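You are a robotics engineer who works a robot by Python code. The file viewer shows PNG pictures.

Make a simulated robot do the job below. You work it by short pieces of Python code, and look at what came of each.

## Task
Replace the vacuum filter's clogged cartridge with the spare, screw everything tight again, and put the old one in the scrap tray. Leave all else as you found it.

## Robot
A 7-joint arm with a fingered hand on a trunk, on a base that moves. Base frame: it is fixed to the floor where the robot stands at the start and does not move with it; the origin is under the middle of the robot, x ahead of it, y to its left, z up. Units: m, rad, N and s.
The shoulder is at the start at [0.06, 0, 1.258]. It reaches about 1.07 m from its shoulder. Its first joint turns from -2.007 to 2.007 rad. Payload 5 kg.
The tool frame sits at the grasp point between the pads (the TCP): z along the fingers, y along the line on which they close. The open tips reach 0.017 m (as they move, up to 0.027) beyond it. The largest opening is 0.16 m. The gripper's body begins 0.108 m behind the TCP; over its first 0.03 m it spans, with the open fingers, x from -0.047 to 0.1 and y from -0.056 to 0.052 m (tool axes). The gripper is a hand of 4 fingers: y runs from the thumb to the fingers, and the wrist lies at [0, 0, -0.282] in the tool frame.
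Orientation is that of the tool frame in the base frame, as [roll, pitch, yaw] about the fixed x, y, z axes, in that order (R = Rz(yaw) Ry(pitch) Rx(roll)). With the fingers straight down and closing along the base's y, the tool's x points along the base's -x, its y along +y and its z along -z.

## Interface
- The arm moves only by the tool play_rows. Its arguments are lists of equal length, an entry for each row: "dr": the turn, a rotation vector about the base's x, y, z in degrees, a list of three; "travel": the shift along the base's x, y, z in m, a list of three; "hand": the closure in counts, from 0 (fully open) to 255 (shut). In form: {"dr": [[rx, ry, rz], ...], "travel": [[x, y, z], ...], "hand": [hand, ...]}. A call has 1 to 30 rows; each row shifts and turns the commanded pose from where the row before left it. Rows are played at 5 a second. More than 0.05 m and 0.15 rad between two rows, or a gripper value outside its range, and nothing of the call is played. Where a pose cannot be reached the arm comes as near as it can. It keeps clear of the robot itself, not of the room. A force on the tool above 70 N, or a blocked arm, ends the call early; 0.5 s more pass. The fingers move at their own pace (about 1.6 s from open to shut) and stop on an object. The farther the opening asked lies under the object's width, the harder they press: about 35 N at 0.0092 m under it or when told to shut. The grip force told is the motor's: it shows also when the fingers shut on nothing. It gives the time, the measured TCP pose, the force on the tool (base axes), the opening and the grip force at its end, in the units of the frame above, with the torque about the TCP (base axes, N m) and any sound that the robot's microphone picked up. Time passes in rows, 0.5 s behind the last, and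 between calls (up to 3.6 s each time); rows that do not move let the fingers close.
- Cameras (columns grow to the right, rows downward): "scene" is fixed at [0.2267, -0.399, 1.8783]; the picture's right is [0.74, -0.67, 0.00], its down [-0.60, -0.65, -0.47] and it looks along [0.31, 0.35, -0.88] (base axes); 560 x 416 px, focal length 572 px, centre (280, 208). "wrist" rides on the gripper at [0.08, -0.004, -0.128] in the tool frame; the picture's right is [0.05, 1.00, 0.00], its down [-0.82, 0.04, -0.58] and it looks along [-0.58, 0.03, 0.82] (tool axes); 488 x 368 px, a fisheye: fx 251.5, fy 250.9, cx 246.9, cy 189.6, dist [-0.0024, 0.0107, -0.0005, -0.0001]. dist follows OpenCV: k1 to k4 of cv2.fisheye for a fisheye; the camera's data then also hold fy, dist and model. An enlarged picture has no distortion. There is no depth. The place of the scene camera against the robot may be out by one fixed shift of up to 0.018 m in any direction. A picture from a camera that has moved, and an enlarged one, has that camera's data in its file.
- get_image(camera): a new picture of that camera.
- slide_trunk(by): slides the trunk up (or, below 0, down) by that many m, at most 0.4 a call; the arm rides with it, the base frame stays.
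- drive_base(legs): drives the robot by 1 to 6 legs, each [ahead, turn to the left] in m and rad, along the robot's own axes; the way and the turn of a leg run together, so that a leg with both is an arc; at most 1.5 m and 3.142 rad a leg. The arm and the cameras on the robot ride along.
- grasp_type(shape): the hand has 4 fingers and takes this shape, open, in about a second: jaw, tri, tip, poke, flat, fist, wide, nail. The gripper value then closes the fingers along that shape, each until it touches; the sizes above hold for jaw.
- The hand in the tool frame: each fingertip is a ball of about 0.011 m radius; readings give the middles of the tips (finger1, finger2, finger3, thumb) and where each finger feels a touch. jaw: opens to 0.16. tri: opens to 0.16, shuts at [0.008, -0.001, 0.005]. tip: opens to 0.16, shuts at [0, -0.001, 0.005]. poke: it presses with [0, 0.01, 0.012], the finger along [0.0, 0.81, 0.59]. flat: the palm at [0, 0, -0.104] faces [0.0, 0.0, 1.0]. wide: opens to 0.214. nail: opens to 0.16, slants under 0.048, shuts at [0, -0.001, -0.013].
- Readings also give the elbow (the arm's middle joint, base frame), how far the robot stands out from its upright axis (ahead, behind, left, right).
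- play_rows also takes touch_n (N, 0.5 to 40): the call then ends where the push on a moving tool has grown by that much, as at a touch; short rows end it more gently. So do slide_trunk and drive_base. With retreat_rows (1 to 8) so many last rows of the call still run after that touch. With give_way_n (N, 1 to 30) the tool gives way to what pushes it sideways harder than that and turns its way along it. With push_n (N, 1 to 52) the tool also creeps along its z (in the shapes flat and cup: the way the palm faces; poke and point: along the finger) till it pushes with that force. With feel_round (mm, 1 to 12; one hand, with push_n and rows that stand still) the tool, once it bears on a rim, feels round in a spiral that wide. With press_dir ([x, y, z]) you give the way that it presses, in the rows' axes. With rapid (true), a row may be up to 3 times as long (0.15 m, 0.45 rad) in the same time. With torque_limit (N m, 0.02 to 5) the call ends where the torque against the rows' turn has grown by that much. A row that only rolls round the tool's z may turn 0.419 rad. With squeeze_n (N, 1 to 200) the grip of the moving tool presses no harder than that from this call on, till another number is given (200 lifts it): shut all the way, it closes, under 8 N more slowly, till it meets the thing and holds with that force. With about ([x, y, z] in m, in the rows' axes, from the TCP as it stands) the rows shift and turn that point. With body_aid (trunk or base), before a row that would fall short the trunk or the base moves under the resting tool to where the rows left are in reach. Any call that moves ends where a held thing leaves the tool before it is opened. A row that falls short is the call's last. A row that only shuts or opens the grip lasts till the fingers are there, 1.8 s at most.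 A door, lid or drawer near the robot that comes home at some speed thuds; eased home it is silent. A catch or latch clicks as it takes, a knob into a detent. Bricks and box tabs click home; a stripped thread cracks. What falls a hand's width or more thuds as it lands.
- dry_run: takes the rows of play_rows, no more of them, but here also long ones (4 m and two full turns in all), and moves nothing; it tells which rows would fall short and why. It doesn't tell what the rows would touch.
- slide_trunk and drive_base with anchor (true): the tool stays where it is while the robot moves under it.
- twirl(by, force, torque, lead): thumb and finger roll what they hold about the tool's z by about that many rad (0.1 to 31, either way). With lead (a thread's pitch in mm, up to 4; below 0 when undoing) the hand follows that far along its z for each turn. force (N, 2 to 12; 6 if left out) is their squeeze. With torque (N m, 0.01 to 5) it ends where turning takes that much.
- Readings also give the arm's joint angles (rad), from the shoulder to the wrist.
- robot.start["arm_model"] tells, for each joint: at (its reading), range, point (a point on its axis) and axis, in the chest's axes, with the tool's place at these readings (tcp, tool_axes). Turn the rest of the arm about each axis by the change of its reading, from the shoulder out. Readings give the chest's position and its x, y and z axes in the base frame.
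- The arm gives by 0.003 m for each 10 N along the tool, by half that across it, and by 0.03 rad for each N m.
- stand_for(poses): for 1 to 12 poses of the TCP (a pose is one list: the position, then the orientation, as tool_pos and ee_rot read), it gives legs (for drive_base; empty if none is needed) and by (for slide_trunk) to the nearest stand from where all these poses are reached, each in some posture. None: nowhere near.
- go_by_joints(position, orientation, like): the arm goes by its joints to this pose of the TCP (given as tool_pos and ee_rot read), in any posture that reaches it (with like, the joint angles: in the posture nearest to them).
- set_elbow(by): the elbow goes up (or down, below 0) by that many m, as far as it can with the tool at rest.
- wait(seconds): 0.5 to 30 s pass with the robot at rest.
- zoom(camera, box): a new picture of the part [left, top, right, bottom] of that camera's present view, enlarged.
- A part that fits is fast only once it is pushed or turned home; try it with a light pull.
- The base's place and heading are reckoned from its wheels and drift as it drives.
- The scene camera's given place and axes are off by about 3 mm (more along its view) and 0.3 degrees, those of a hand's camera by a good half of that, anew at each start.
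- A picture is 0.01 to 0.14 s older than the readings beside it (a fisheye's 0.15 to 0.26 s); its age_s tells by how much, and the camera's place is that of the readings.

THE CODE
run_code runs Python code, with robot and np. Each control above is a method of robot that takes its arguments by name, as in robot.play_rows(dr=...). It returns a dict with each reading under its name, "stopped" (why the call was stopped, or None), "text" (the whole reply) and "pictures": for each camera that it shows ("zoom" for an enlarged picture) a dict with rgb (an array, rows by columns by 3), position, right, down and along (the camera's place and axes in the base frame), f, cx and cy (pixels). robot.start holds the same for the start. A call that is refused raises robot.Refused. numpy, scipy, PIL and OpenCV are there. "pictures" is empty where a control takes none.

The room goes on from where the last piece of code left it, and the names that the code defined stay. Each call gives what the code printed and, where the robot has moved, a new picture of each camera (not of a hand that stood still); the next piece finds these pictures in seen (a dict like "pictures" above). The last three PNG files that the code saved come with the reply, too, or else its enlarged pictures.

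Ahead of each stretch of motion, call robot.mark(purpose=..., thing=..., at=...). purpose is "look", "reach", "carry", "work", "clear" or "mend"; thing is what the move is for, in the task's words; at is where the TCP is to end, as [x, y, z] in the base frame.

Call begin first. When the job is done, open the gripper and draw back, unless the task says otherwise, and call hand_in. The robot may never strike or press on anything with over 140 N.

Request:
begin()

```text
The code runs in /workdir/runs/start0.
clock: 0.0
tool_pos: [0.0656, -0.4714, 1.1644]
ee_rot: [-3.141, -0.002, -3.14]
contact_force: [1.1, -0.5, 0.1]
torque: [-0.01, 0.0, 0.01]
opening: 0.1601
finger_force: 0.2
shape: jaw
fingertips: [[0.0301, 0.0896, 0.0067], [-0.0002, 0.0899, 0.0067], [-0.0296, 0.0895, 0.0065], [-0.0005, -0.0919, 0.0037]]
joint angles: [0.654, 0.384, -1.079, 1.934, 0.047, 1.239, 2.47]
elbow: [0.1689, -0.1266, 1.6105]
trunk travel left (down, up): [-0.867, 0.123]
robot x, y, heading: [-0.0004, -0.0013, 0.001]
stands out: [0.302, 0.302, 0.345, 0.58]
chest position: [-0.0, -0.0005, 1.2585]
chest axes: [[1.0, 0.0, 0.0], [0.0, 1.0, 0.0001], [0.0, -0.0001, 1.0]]
at 0 s; pictures: scene, wrist
```

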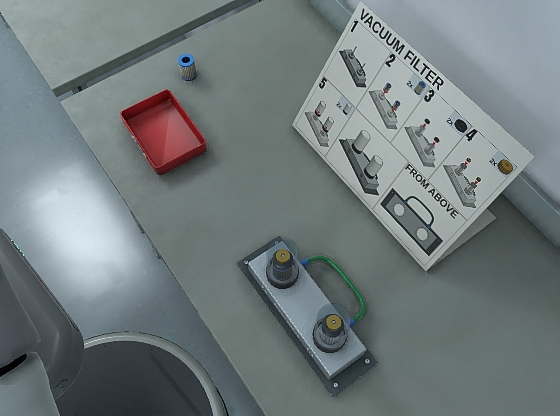

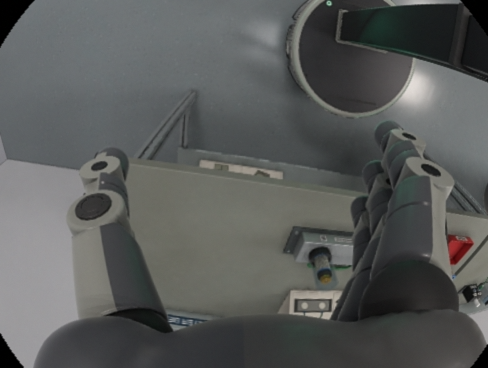

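```python
from PIL import Image
import json
print({k:v for k,v in robot.start.items() if k not in('pictures','text')})
for c,p in robot.start['pictures'].items():
    print(c,{k:v for k,v in p.items() if k!='rgb'})
def save(p,name,s=1):
    im=Image.fromarray(np.asarray(p['rgb']).astype(np.uint8))
    if s!=1: im=im.resize((im.width*s,im.height*s),Image.LANCZOS)
    im.save(name)
r=robot.zoom(camera='scene',box=[285,0,545,280]); save(r['pictures']['zoom'],'a.png')
print(r['pictures']['zoom']['rgb'].shape)
r=robot.zoom(camera='scene',box=[225,225,395,405]); save(r['pictures']['zoom'],'b.png')
r=robot.zoom(camera='scene',box=[100,40,240,185]); save(r['pictures']['zoom'],'c.png')
```

```text
{'stopped': None, 'clock': 0.0, 'tool_pos': [0.0656, -0.4714, 1.1644], 'ee_rot': [-3.141, -0.002, -3.14], 'contact_force': [1.1, -0.5, 0.1], 'torque': [-0.01, 0.0, 0.01], 'opening': 0.1601, 'finger_force': 0.2, 'shape': 'jaw', 'fingertips': [[0.0301, 0.0896, 0.0067], [-0.0002, 0.0899, 0.0067], [-0.0296, 0.0895, 0.0065], [-0.0005, -0.0919, 0.0037]], 'joint angles': [0.654, 0.384, -1.079, 1.934, 0.047, 1.239, 2.47], 'elbow': [0.1689, -0.1266, 1.6105], 'trunk travel left (down, up)': [-0.867, 0.123], 'robot x, y, heading': [-0.0004, -0.0013, 0.001], 'stands out': [0.302, 0.302, 0.345, 0.58], 'chest position': [-0.0, -0.0005, 1.2585], 'chest axes': [[1.0, 0.0, 0.0], [0.0, 1.0, 0.0001], [0.0, -0.0001, 1.0]], 'arm_model': {'at': [0.65363, 0.38362, -1.07809, 1.93365, 0.04677, 1.23866, 2.46999], 'range': [[-1.95477, 1.95477], [-0.31416, 2.70526], [-2.56563, 2.56563], [0.03491, 2.56563], [-2.86234, 2.86234], [-2.86234, 2.86234], [-3.00197, 3.00197]], 'point': [[0.06, 0.0001, -0.0999], [0.06, 0.0001, 0.0001], [0.0945, -0.0263, 0.1077], [0.1675, -0.1261, 0.3518], [0.1406, -0.2516, 0.3214], [0.0655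, -0.4714, 0.1892], [0.0655, -0.4714, 0.1192]], 'axis': [[0.0, -0.0001, -1.0], [0.6081, 0.7939, -0.0001], [0.2972, -0.2275, 0.9273], [0.9362, -0.1213, -0.3298], [-0.2808, -0.8225, -0.4946], [0.6779, -0.5388, -0.5001], [0.0001, 0.0, -1.0]], 'slides': [False, False, False, False, False, False, False], 'tcp': [0.0655, -0.4715, -0.0925], 'tool_axes': [[-1.0, 0.0, -0.0001], [0.0, 1.0, 0.0], [0.0001, 0.0, -1.0]]}}
scene {'position': array([ 0.2267, -0.399 ,  1.8783]), 'right': array([ 0.7393, -0.6734,  0.    ]), 'down': array([-0.5954, -0.6536, -0.4672]), 'along': array([ 0.3146,  0.3454, -0.8841]), 'f': 571.5, 'cx': 280.0, 'cy': 208.0, 'age_s': 0.048}
wrist {'position': array([-0.0169, -0.4757,  1.293 ]), 'right': array([-5.140e-02,  9.987e-01,  4.000e-04]), 'down': array([0.8148, 0.0416, 0.5782]), 'along': array([ 0.5774,  0.03  , -0.8159]), 'f': 251.5, 'cx': 246.9, 'cy': 189.6, 'fy': 250.9, 'dist': array([-0.0024,  0.0107, -0.0005, -0.0001]), 'model': 'fisheye', 'age_s': 0.187}
(416, 560, 3)
at 0 s; pictures: a.png, b.png, c.png
```

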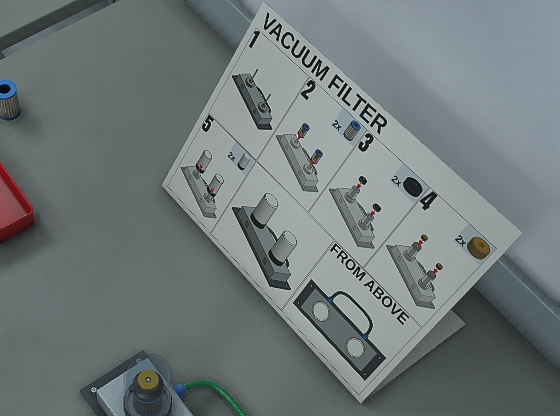

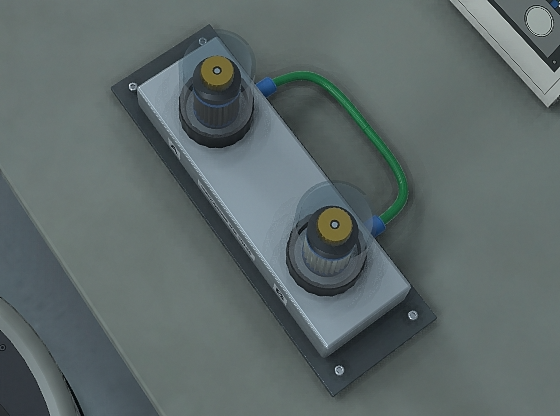

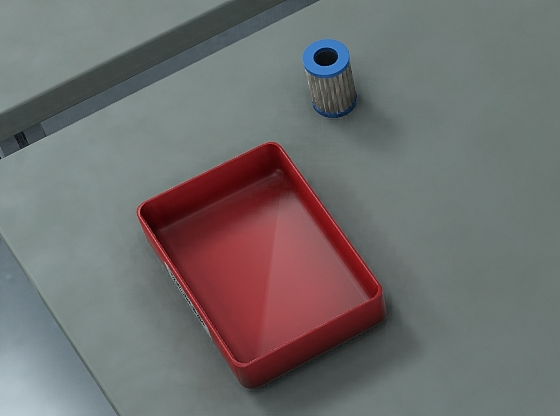

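```python
def z(cam,box,name,s=2):
    r=robot.zoom(camera=cam,box=box); p=r['pictures']['zoom']; save(p,name,s); return p
z('scene',[320,30,440,130],'a.png');z('scene',[400,90,530,210],'b.png');z('scene',[290,90,410,210],'c.png')
```

```text
at 0 s; pictures: a.png, b.png, c.png
```

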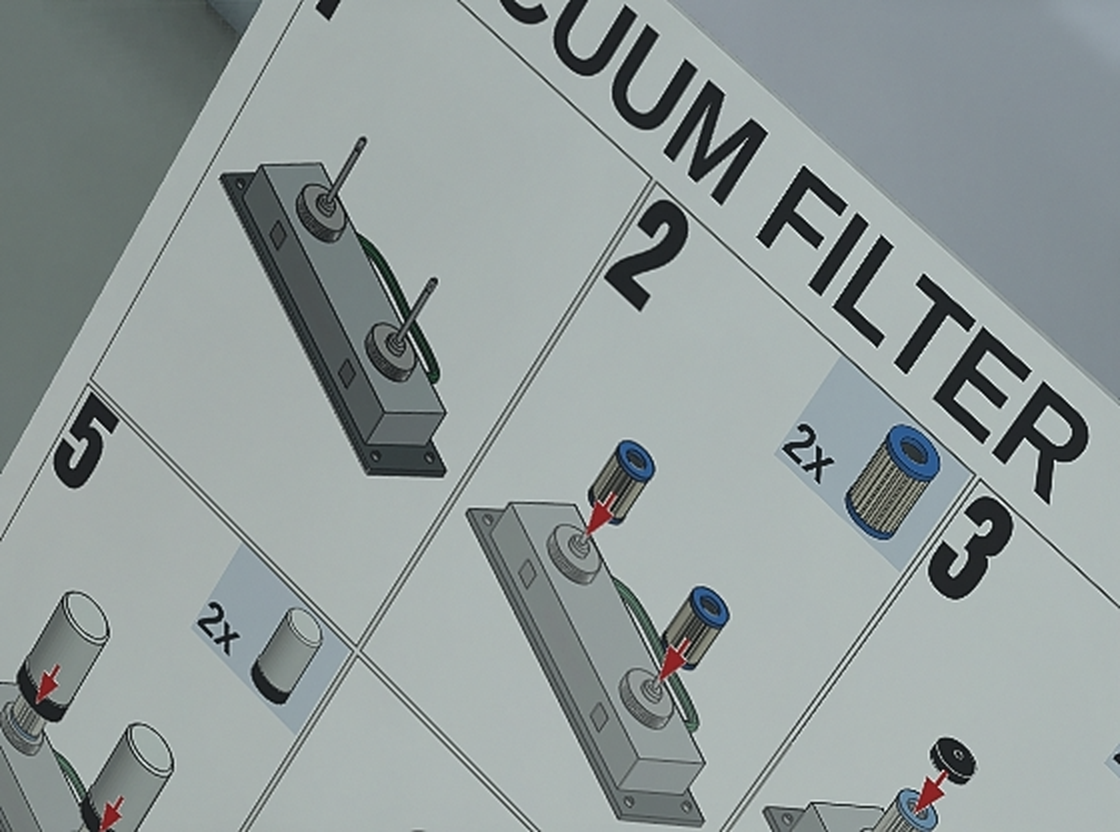

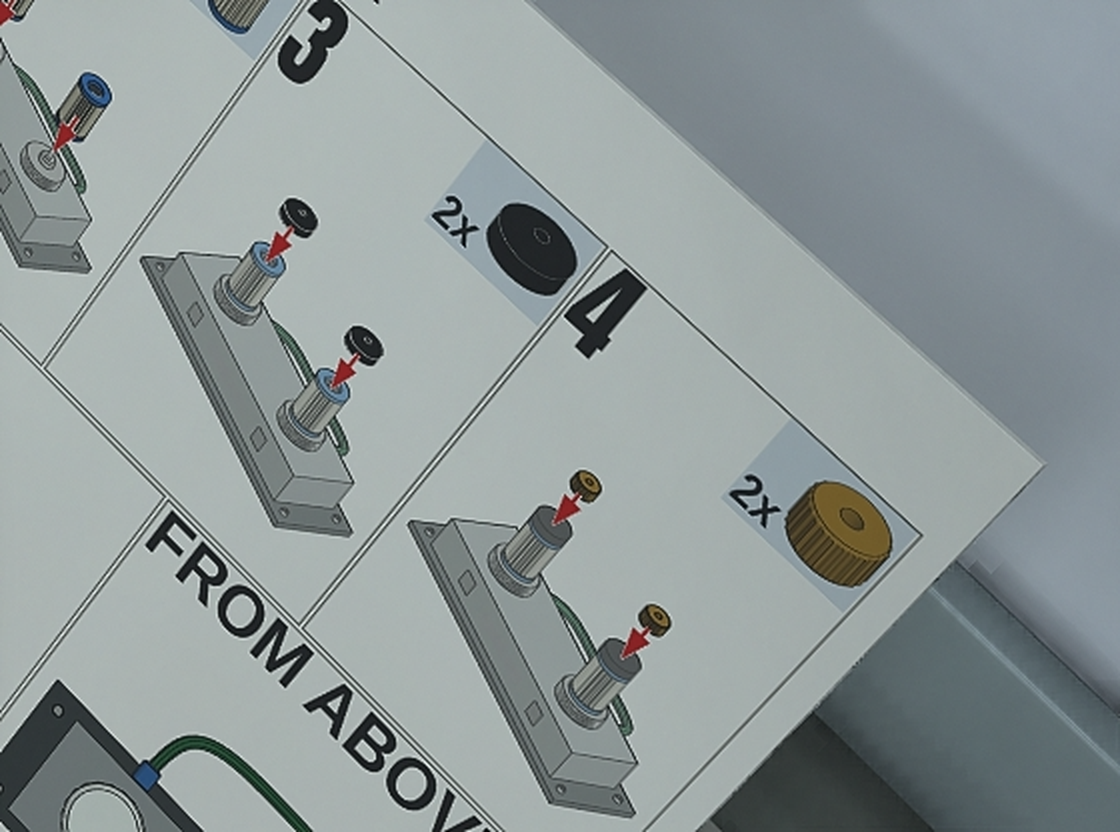

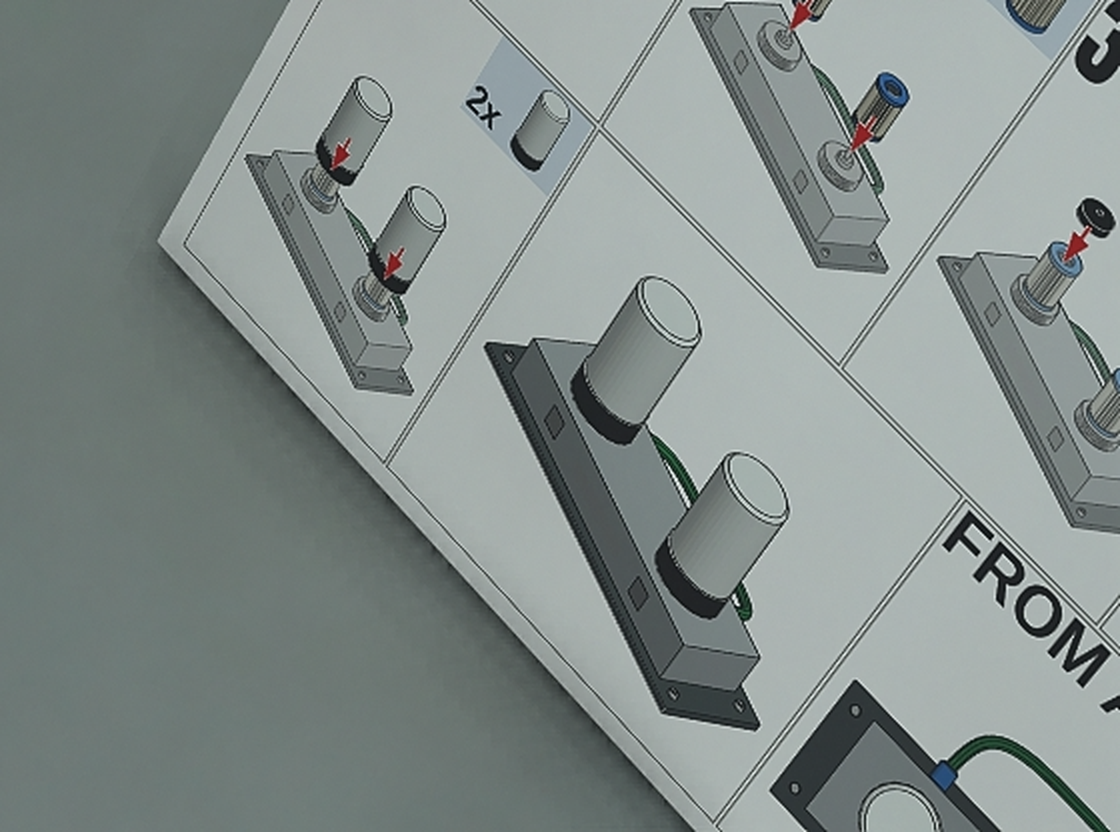

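```python
pA=z('scene',[240,235,330,302],'a.png');pB=z('scene',[288,297,378,364],'b.png');pS=z('scene',[143,35,233,102],'c.png')
```

```text
at 0 s; pictures: a.png, b.png, c.png
```

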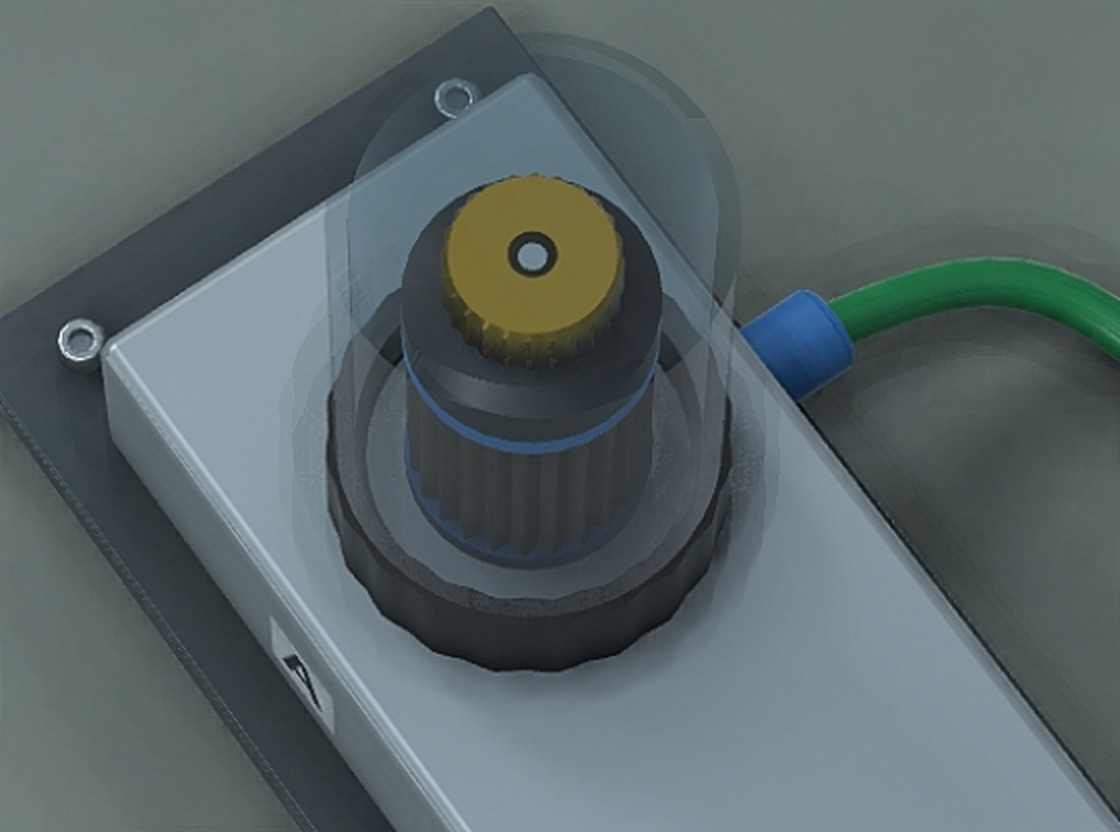

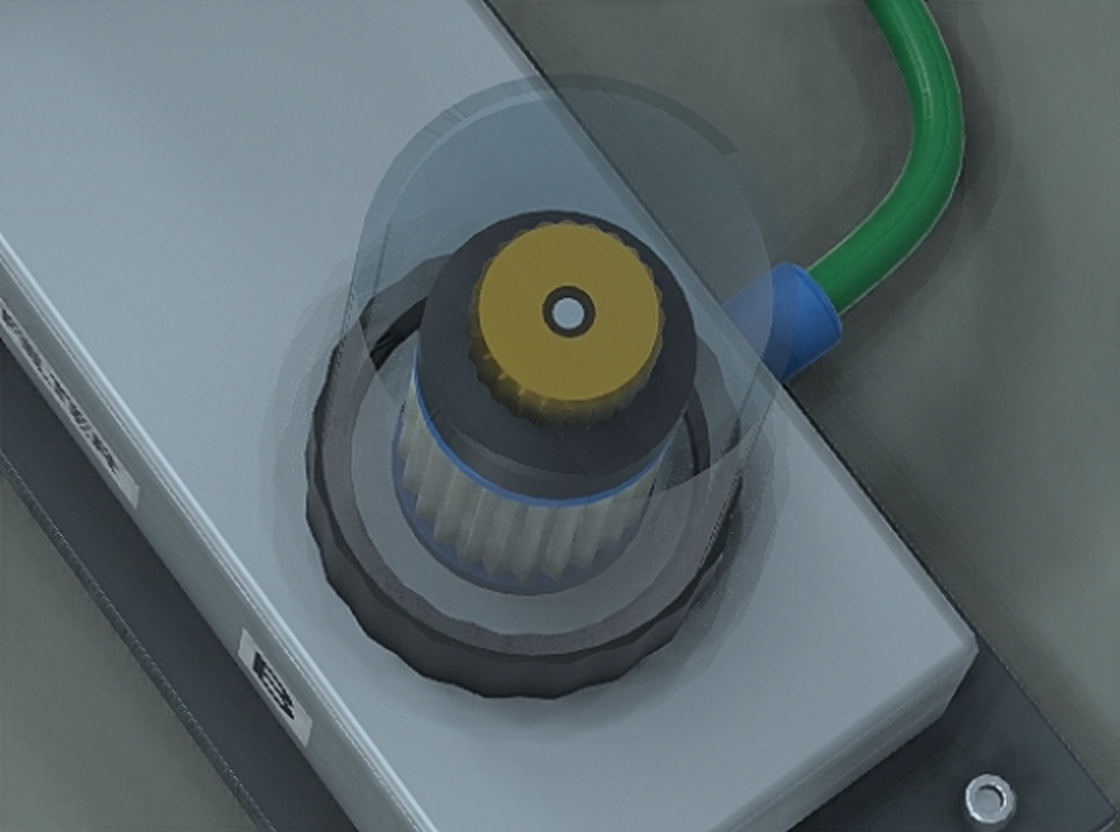

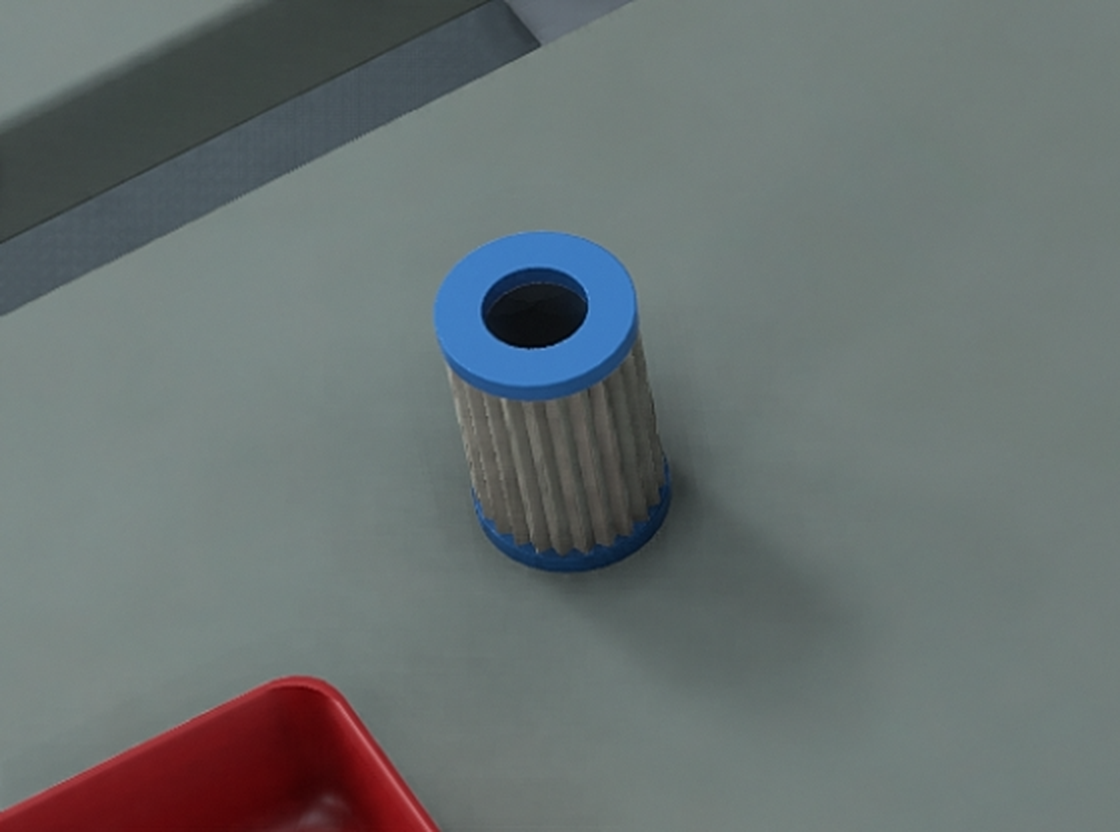

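```python
w1=z('wrist',[275,215,375,295],'a.png');w2=z('wrist',[150,130,310,210],'b.png');w3=z('wrist',[408,215,488,315],'c.png')
for w in (w1,w2,w3): print({k:v for k,v in w.items() if k!='rgb'})
print({k:v for k,v in pA.items() if k!='rgb'})
```

```text
{'position': array([-0.0169, -0.4757,  1.293 ]), 'right': array([-5.140e-02,  9.987e-01,  4.000e-04]), 'down': array([0.8148, 0.0416, 0.5782]), 'along': array([ 0.5774,  0.03  , -0.8159]), 'f': 1003.9, 'cx': -113.0, 'cy': -55.0, 'age_s': 0.187}
{'position': array([-0.0169, -0.4757,  1.293 ]), 'right': array([-5.140e-02,  9.987e-01,  4.000e-04]), 'down': array([0.8148, 0.0416, 0.5782]), 'along': array([ 0.5774,  0.03  , -0.8159]), 'f': 722.6, 'cx': 298.9, 'cy': 305.1, 'age_s': 0.187}
{'position': array([-0.0169, -0.4757,  1.293 ]), 'right': array([-5.140e-02,  9.987e-01,  4.000e-04]), 'down': array([0.8148, 0.0416, 0.5782]), 'along': array([ 0.5774,  0.03  , -0.8159]), 'f': 559.5, 'cx': -418.7, 'cy': -25.6, 'age_s': 0.187}
{'position': array([ 0.2267, -0.399 ,  1.8783]), 'right': array([ 0.7393, -0.6734,  0.    ]), 'down': array([-0.5954, -0.6536, -0.4672]), 'along': array([ 0.3146,  0.3454, -0.8841]), 'f': 3548.3, 'cx': 249.0, 'cy': -167.6, 'age_s': 0.048}
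at 0 s; pictures: a.png, b.png, c.png
```

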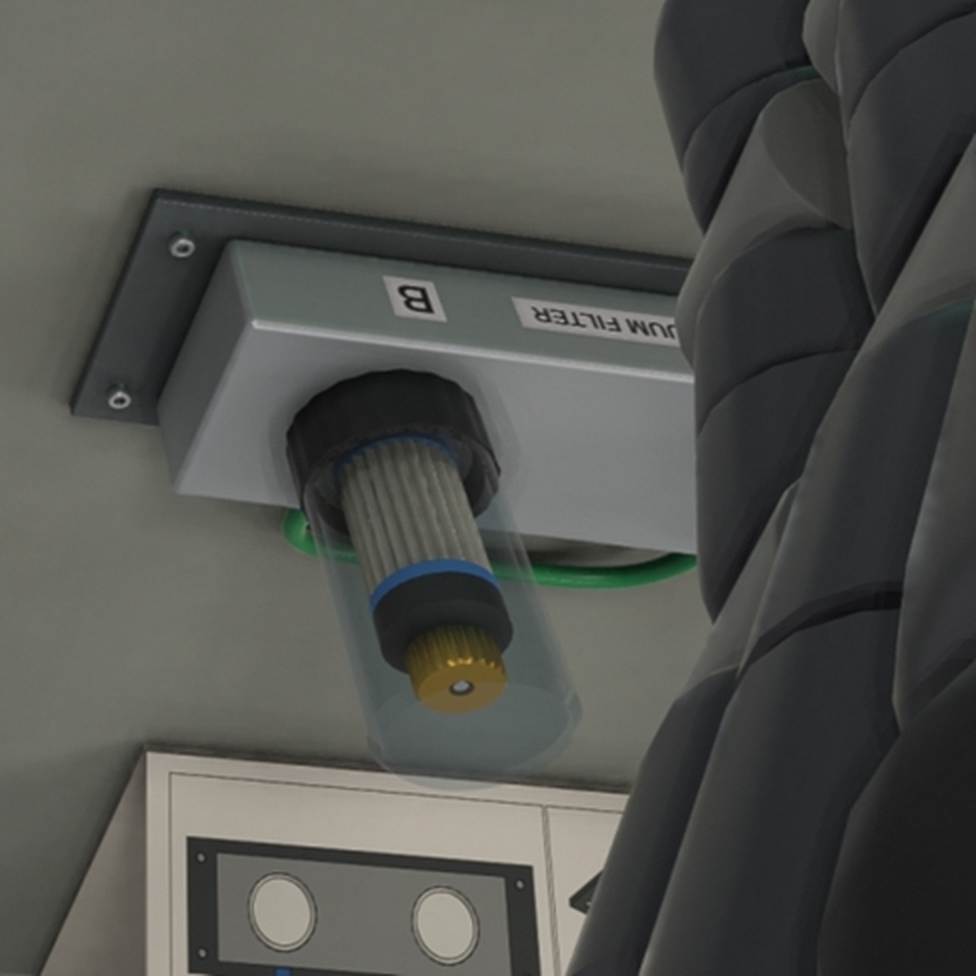

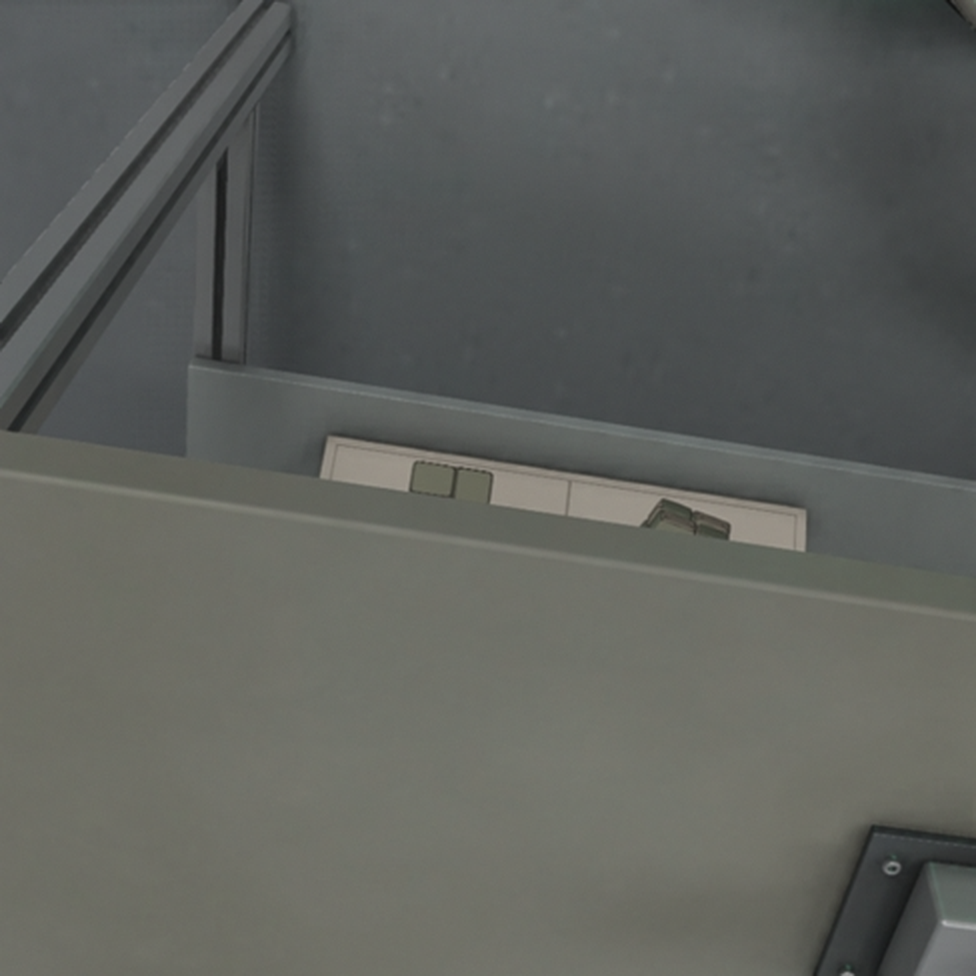

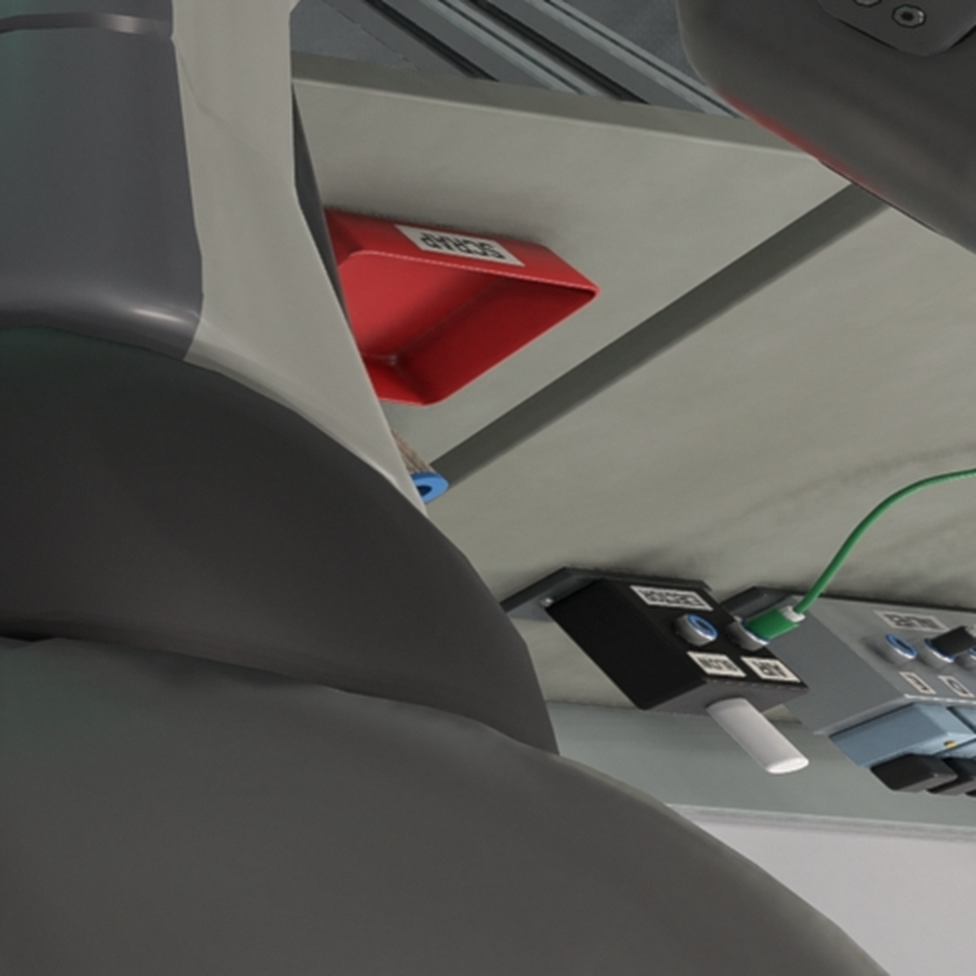

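```python
import cv2
from scipy.spatial.transform import Rotation as Rot
def ray(p,u,v):
    if p.get('model')=='fisheye':
        K=np.array([[p['f'],0,p['cx']],[0,p['fy'],p['cy']],[0,0,1]])
        x,y=cv2.fisheye.undistortPoints(np.array([[[u,v]]],float),K,np.array(p['dist'],float))[0,0]
    else:
        x=(u-p['cx'])/p['f'];y=(v-p['cy'])/p['f']
    d=np.array(p['along'])+x*np.array(p['right'])+y*np.array(p['down'])
    return np.array(p['position']),d/np.linalg.norm(d)
def tri(*rs):
    A=np.zeros((3,3));b=np.zeros(3)
    for o,d in rs:
        M=np.eye(3)-np.outer(d,d);A+=M;b+=M@o
    X=np.linalg.solve(A,b)
    return X,[round(float(np.linalg.norm(np.cross(X-o,d))),4) for o,d in rs]
def onz(r,zz):
    o,d=r;return o+d*(zz-o[2])/d[2]
def proj(p,X):
    d=np.array(X)-p['position'];c=np.array([d@p['right'],d@p['down'],d@p['along']])
    if p.get('model')=='fisheye':
        rr=np.hypot(c[0],c[1]);th=np.arctan2(rr,c[2]);k=p['dist']
        td=th*(1+k[0]*th**2+k[1]*th**4+k[2]*th**6+k[3]*th**8)
        return np.array([p['cx']+p['f']*td*c[0]/rr,p['cy']+p['fy']*td*c[1]/rr])
    return np.array([p['cx']+p['f']*c[0]/c[2],p['cy']+p['f']*c[1]/c[2]])
np.set_printoptions(precision=4,suppress=True)
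R2=lambda p,u,v: ray(p,u/2,v/2)
print('nutB',tri(R2(pB,568,313),R2(w1,461,687)))
print('blockcorner',tri(R2(pB,975,645),R2(w1,178,492)))
print('bolt',tri(R2(pB,990,797),R2(w1,120,398)))
print('platecorner',tri(R2(pB,1118,815),R2(w1,72,412)))
print('spare',tri(R2(pS,535,308),R2(w3,422,487)))
pC=z('scene',[300,340,390,407],'a.png')
pD=z('scene',[110,80,230,180],'b.png')
```

```text
nutB (array([ 0.4742, -0.2587,  0.9668]), [0.0011, 0.0011])
blockcorner (array([ 0.5068, -0.3175,  0.8781]), [0.001, 0.001])
bolt (array([ 0.5021, -0.3318,  0.8441]), [0.0014, 0.0014])
platecorner (array([ 0.515 , -0.3457,  0.8398]), [0.0013, 0.0013])
spare (array([0.6789, 0.4183, 0.8831]), [0.0014, 0.0014])
at 0 s; pictures: a.png, b.png
```

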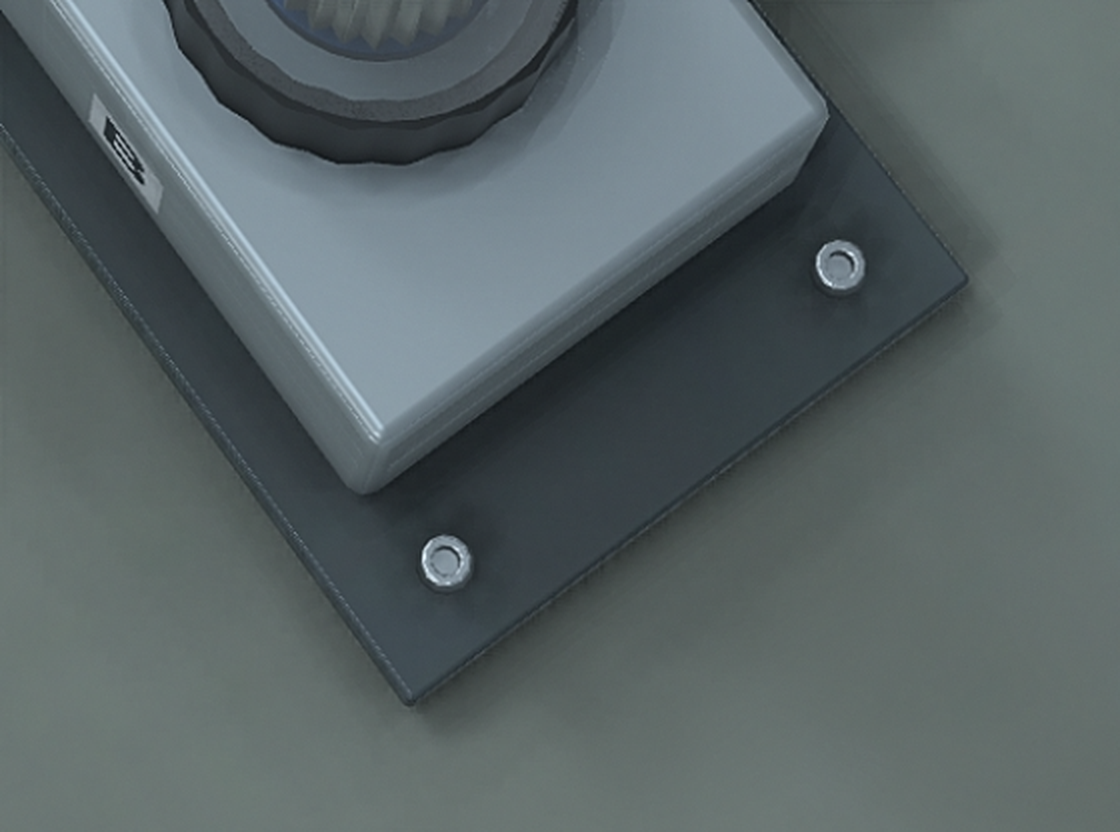

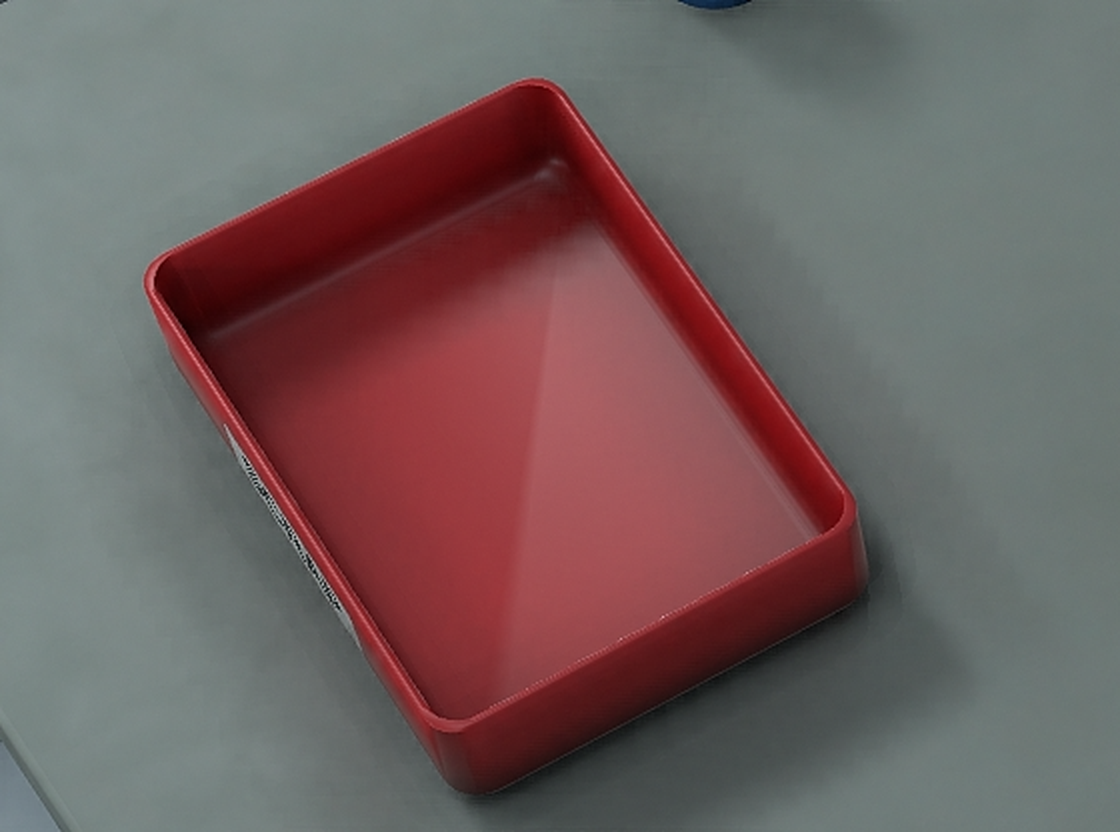

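```python
sc=robot.start['pictures']['scene']
print('nutA',onz(R2(pA,533,256),0.9668),'nutB',onz(R2(pB,568,313),0.9668))
print('plate corner',tri(R2(pC,412,705),R2(w1,157,190)),'block corner',tri(R2(pC,380,440),R2(w1,253,323)),'bolt',tri(R2(pC,446,561),R2(w1,182,245)))
for n,uv in dict(signL=(293,125),signR=(427,270),signBack=(496,217),edge1=(55,97),edge2=(265,415)).items(): print(n,onz(ray(sc,*uv),0.832))
for uv in [(150,270),(540,80),(855,510),(445,728)]: print('tray',onz(R2(pD,*uv),0.865))
print('spare top',onz(R2(pS,535,308),0.883),'bottom',onz(R2(pS,571,497),0.832))
# sign top: intersect with plane
for zz in (1.0,1.05,1.1): print(zz,onz(ray(sc,360,2),zz),onz(ray(sc,536,151),zz))
def circ(p,c,r,n=72):
    return np.array([proj(p,np.array(c)+r*np.array([np.cos(a),np.sin(a),0])) for a in np.linspace(0,2*np.pi,n)])
def overlay(p,circs,name,s=2):
    im=np.ascontiguousarray(np.array(Image.fromarray(np.asarray(p['rgb']).astype(np.uint8)).resize((p['rgb'].shape[1]*s,p['rgb'].shape[0]*s),Image.LANCZOS)))
    for c,r in circs:
        pts=circ(p,c,r)*s
        for q in pts: cv2.circle(im,(int(round(q[0])),int(round(q[1]))),1,(255,0,0),-1)
    Image.fromarray(im).save(name)
bx,by=0.4742,-0.2587
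cs=[([bx,by,0.9668],0.012),([bx,by,0.955],0.018),([bx,by,0.943],0.018),([bx,by,0.99],0.027),([bx,by,0.88],0.031),([bx,by,0.898],0.031)]
overlay(pB,cs,'a.png');overlay(w1,cs,'b.png')
```

```text
nutA [ 0.492  -0.115   0.9668] nutB [ 0.4738 -0.2577  0.9668]
plate corner (array([ 0.4142, -0.3328,  0.8365]), [0.001, 0.001]) block corner (array([ 0.4287, -0.3076,  0.877 ]), [0.0013, 0.0013]) bolt (array([ 0.4305, -0.323 ,  0.8435]), [0.0014, 0.0014])
signL [0.7624 0.1458 0.832 ]
signR [ 0.7194 -0.2856  0.832 ]
signBack [ 0.9129 -0.3044  0.832 ]
edge1 [0.4103 0.5736 0.832 ]
edge2 [ 0.3057 -0.2735  0.832 ]
tray [0.4883 0.4086 0.865 ]
tray [0.6032 0.3903 0.865 ]
tray [0.5781 0.2234 0.865 ]
tray [0.4608 0.2412 0.865 ]
spare top [0.6799 0.4172 0.883 ] bottom [0.6791 0.4172 0.832 ]
1.0 [1.0032 0.1983 1.    ] [ 0.9662 -0.2848  1.    ]
1.05 [0.959  0.1643 1.05  ] [ 0.9241 -0.2913  1.05  ]
1.1 [0.9147 0.1303 1.1   ] [ 0.882  -0.2978  1.1   ]
at 0 s; pictures: a.png, b.png
```

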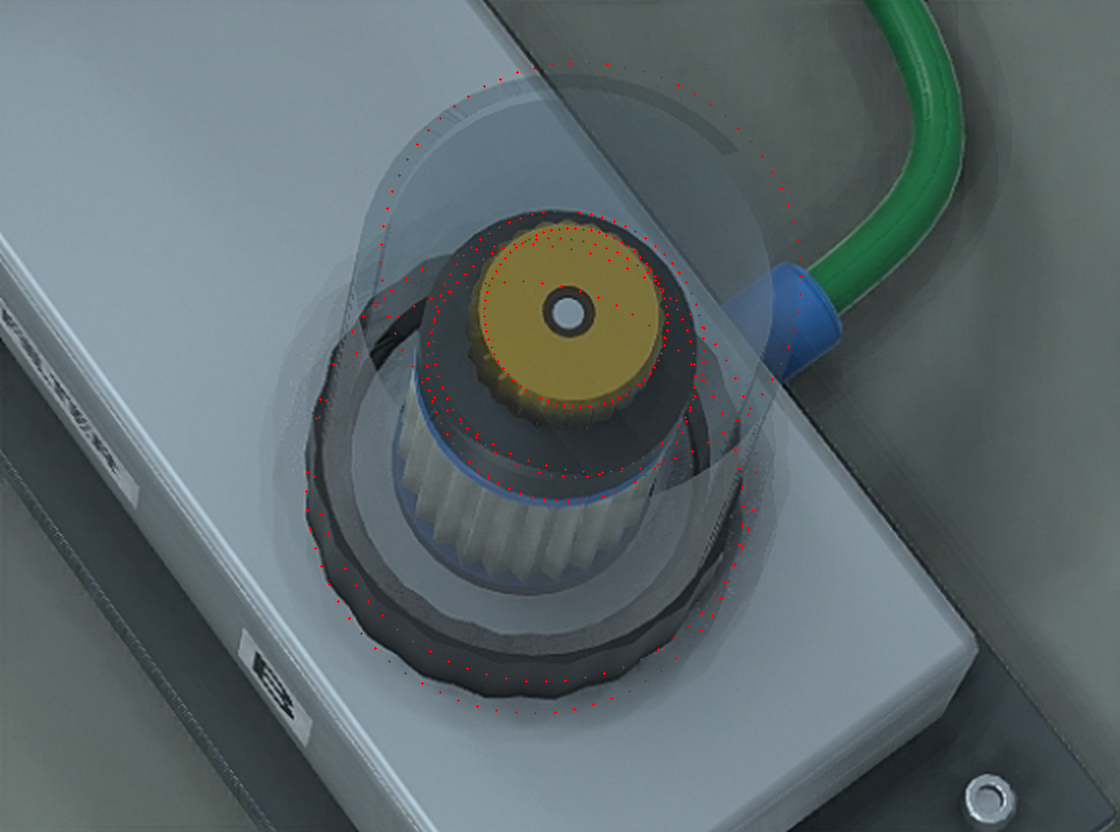

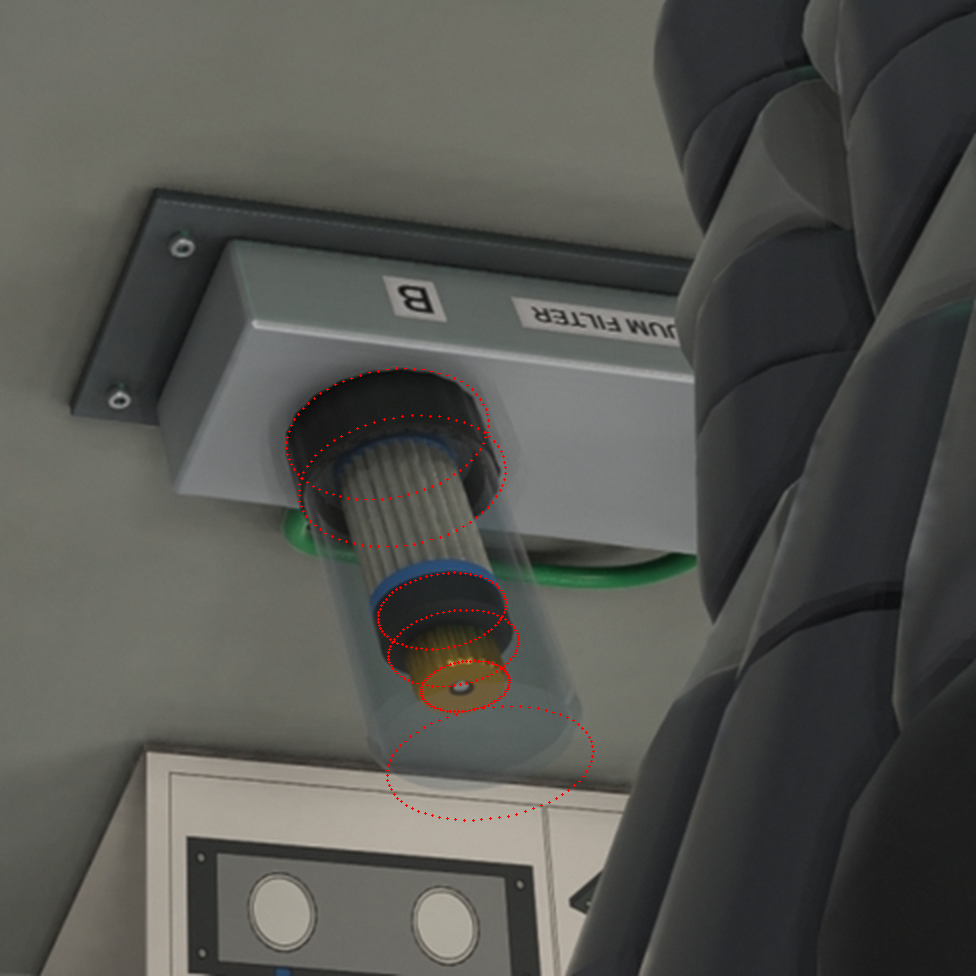

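```python
S={'r':robot.start}
def Rm(r): return Rot.from_euler('xyz',r['ee_rot'])
def down(yaw_deg):
    # tool z straight down, tool x at this heading (deg) in base
    a=np.radians(yaw_deg);x=np.array([np.cos(a),np.sin(a),0]);zz=np.array([0,0,-1.]);y=np.cross(zz,x)
    return Rot.from_matrix(np.c_[x,y,zz])
def heading(r):
    x=Rm(r).as_matrix()[:,0];return np.degrees(np.arctan2(x[1],x[0]))
def show(r):
    S['r']=r
    print('t',r.get('clock'),'pos',r['tool_pos'],'rot',r['ee_rot'],'head %.1f'%heading(r),'F',r['contact_force'],'T',r['torque'],'open',r['opening'],'ff',r['finger_force'],'\n  q',r['joint angles'],'tips',r['fingertips'],'stopped',r['stopped'])
    ex={k:v for k,v in r.items() if k not in robot.start and k not in('text','pictures')}
    if ex: print('  extra',ex)
for hd in (240,255,270):
    r=robot.dry_run(dr=[[0,0,hd-180]],travel=[[0.492-0.0656,-0.115+0.4714,1.05-1.1644]],hand=[0])
    print(hd,r['text'])
print(robot.start['text'])
```

```text
240 every row is in reach
fingertips at the last pose, as now bent (base frame): [[0.399, -0.096, 1.043], [0.414, -0.07, 1.043], [0.429, -0.044, 1.044], [0.572, -0.161, 1.046]]
255 every row is in reach
fingertips at the last pose, as now bent (base frame): [[0.397, -0.121, 1.043], [0.405, -0.092, 1.043], [0.413, -0.063, 1.044], [0.581, -0.139, 1.046]]
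270 every row is in reach
fingertips at the last pose, as now bent (base frame): [[0.402, -0.145, 1.043], [0.402, -0.115, 1.043], [0.402, -0.085, 1.044], [0.584, -0.115, 1.046]]
clock: 0.0
tool_pos: [0.0656, -0.4714, 1.1644]
ee_rot: [-3.141, -0.002, -3.14]
contact_force: [1.1, -0.5, 0.1]
torque: [-0.01, 0.0, 0.01]
opening: 0.1601
finger_force: 0.2
shape: jaw
fingertips: [[0.0301, 0.0896, 0.0067], [-0.0002, 0.0899, 0.0067], [-0.0296, 0.0895, 0.0065], [-0.0005, -0.0919, 0.0037]]
joint angles: [0.654, 0.384, -1.079, 1.934, 0.047, 1.239, 2.47]
elbow: [0.1689, -0.1266, 1.6105]
trunk travel left (down, up): [-0.867, 0.123]
robot x, y, heading: [-0.0004, -0.0013, 0.001]
stands out: [0.302, 0.302, 0.345, 0.58]
chest position: [-0.0, -0.0005, 1.2585]
chest axes: [[1.0, 0.0, 0.0], [0.0, 1.0, 0.0001], [0.0, -0.0001, 1.0]]
at 0 s; pictures: scene, wrist
```

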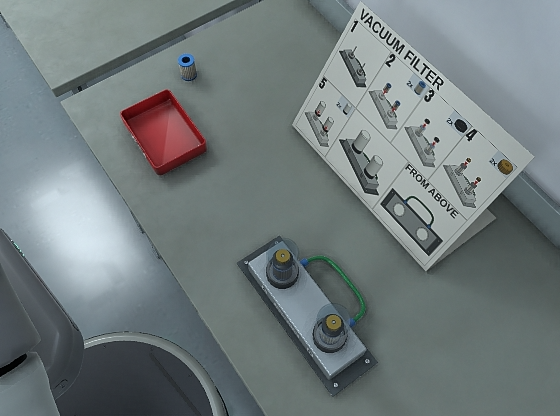

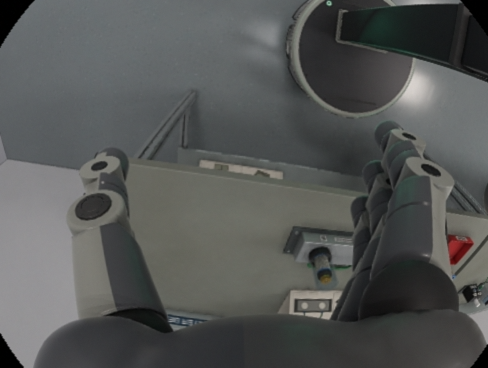

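```python
H={'hand':0}
def rows_path(pts,R1=None,hand=None,vmax=0.04,wmax=0.135,p0=None,R0=None,ease=True,nmin=2,dyaw=None,hand_frac=(0,1)):
    """rows through waypoints (smoothed), turning to R1 on the way"""
    r=S['r'];p0=np.array(r['tool_pos'] if p0 is None else p0);R0=Rm(r) if R0 is None else R0
    P=np.array([p0]+[np.array(p,float) for p in pts])
    # round the corners
    Q=[P[0]]
    for i in range(1,len(P)-1):
        a=P[i]-P[i-1];b=P[i+1]-P[i];la=np.linalg.norm(a);lb=np.linalg.norm(b);c=min(0.03,0.45*la,0.45*lb)
        s=P[i]-a/la*c;e=P[i]+b/lb*c
        for t in np.linspace(0,1,9): Q.append((1-t)**2*s+2*t*(1-t)*P[i]+t*t*e)
    Q.append(P[-1]);Q=np.array(Q)
    L=np.r_[0,np.cumsum(np.linalg.norm(np.diff(Q,axis=0),axis=1))]
    rv=np.zeros(3) if R1 is None else (R1*R0.inv()).as_rotvec()
    if dyaw is not None: rv=np.array([0,0,np.radians(dyaw)])
    n=nmin
    while True:
        w=np.ones(n)
        if ease and n>=4: w[0]=w[-1]=0.4;w[1]=w[-2]=0.8
        w/=w.sum()
        if w.max()*L[-1]<=vmax and w.max()*np.linalg.norm(rv)<=wmax: break
        n+=1
    s=np.r_[0,np.cumsum(w)]
    X=np.array([np.interp(s*L[-1],L,Q[:,k]) for k in range(3)]).T if L[-1]>1e-9 else np.tile(P[0],(n+1,1))
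    tr=np.diff(X,axis=0);dr=np.degrees(np.outer(w,rv))
    h0=H['hand'];h1=h0 if hand is None else hand
    f=np.clip((s[1:]-hand_frac[0])/(hand_frac[1]-hand_frac[0]),0,1)
    hh=[int(round(h0+(h1-h0)*x)) for x in f]
    return dr.tolist(),tr.tolist(),hh
def play(dr,tr,hh,**kw):
    r=robot.play_rows(dr=[list(map(float,x)) for x in dr],travel=[list(map(float,x)) for x in tr],hand=[int(h) for h in hh],**kw);H['hand']=hh[-1];show(r);return r
def go(pts,R1=None,hand=None,kw={},**k):
    dr,tr,hh=rows_path(pts,R1,hand,**k);print(len(dr),'rows');return play(dr,tr,hh,**kw)
robot.mark(purpose='reach',thing='bowl of the clogged cartridge',at=[0.492,-0.115,0.955])
r=go([[0.22,-0.37,1.14],[0.39,-0.20,1.08]],down(232))
```

```text
13 rows
t 3.1 pos [0.3876, -0.2008, 1.0805] rot [-3.139, 0.004, -2.238] head -128.2 F [0.0, -0.3, 1.1] T [0.02, -0.03, -0.01] open 0.1601 ff 0.1 
  q [-0.175, 0.206, -0.775, 2.279, 0.003, 0.841, 2.833] tips [[0.0302, 0.0898, 0.0054], [0.0004, 0.09, 0.006], [-0.0299, 0.09, 0.0068], [-0.0005, -0.0919, 0.0037]] stopped None
  extra {"joints allow a turn about the tool's z of": [2.094, -6.109]}
at 3 s; pictures: scene, wrist
```

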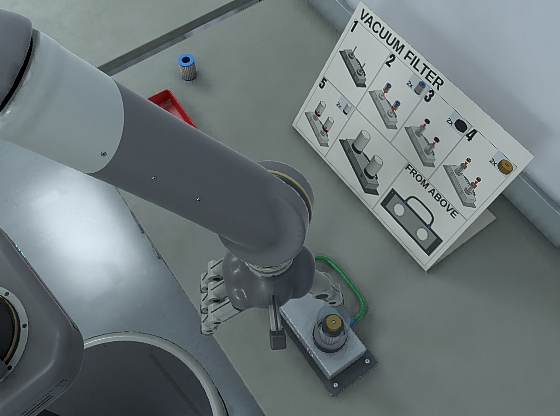

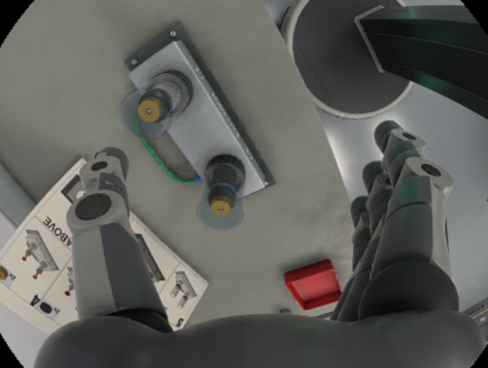

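```python
wA1=z('wrist',[182,148,262,232],'a.png');wB1=z('wrist',[115,62,199,146],'b.png');wT1=z('wrist',[265,245,355,325],'c.png')
```

```text
at 3 s; pictures: a.png, b.png, c.png
```

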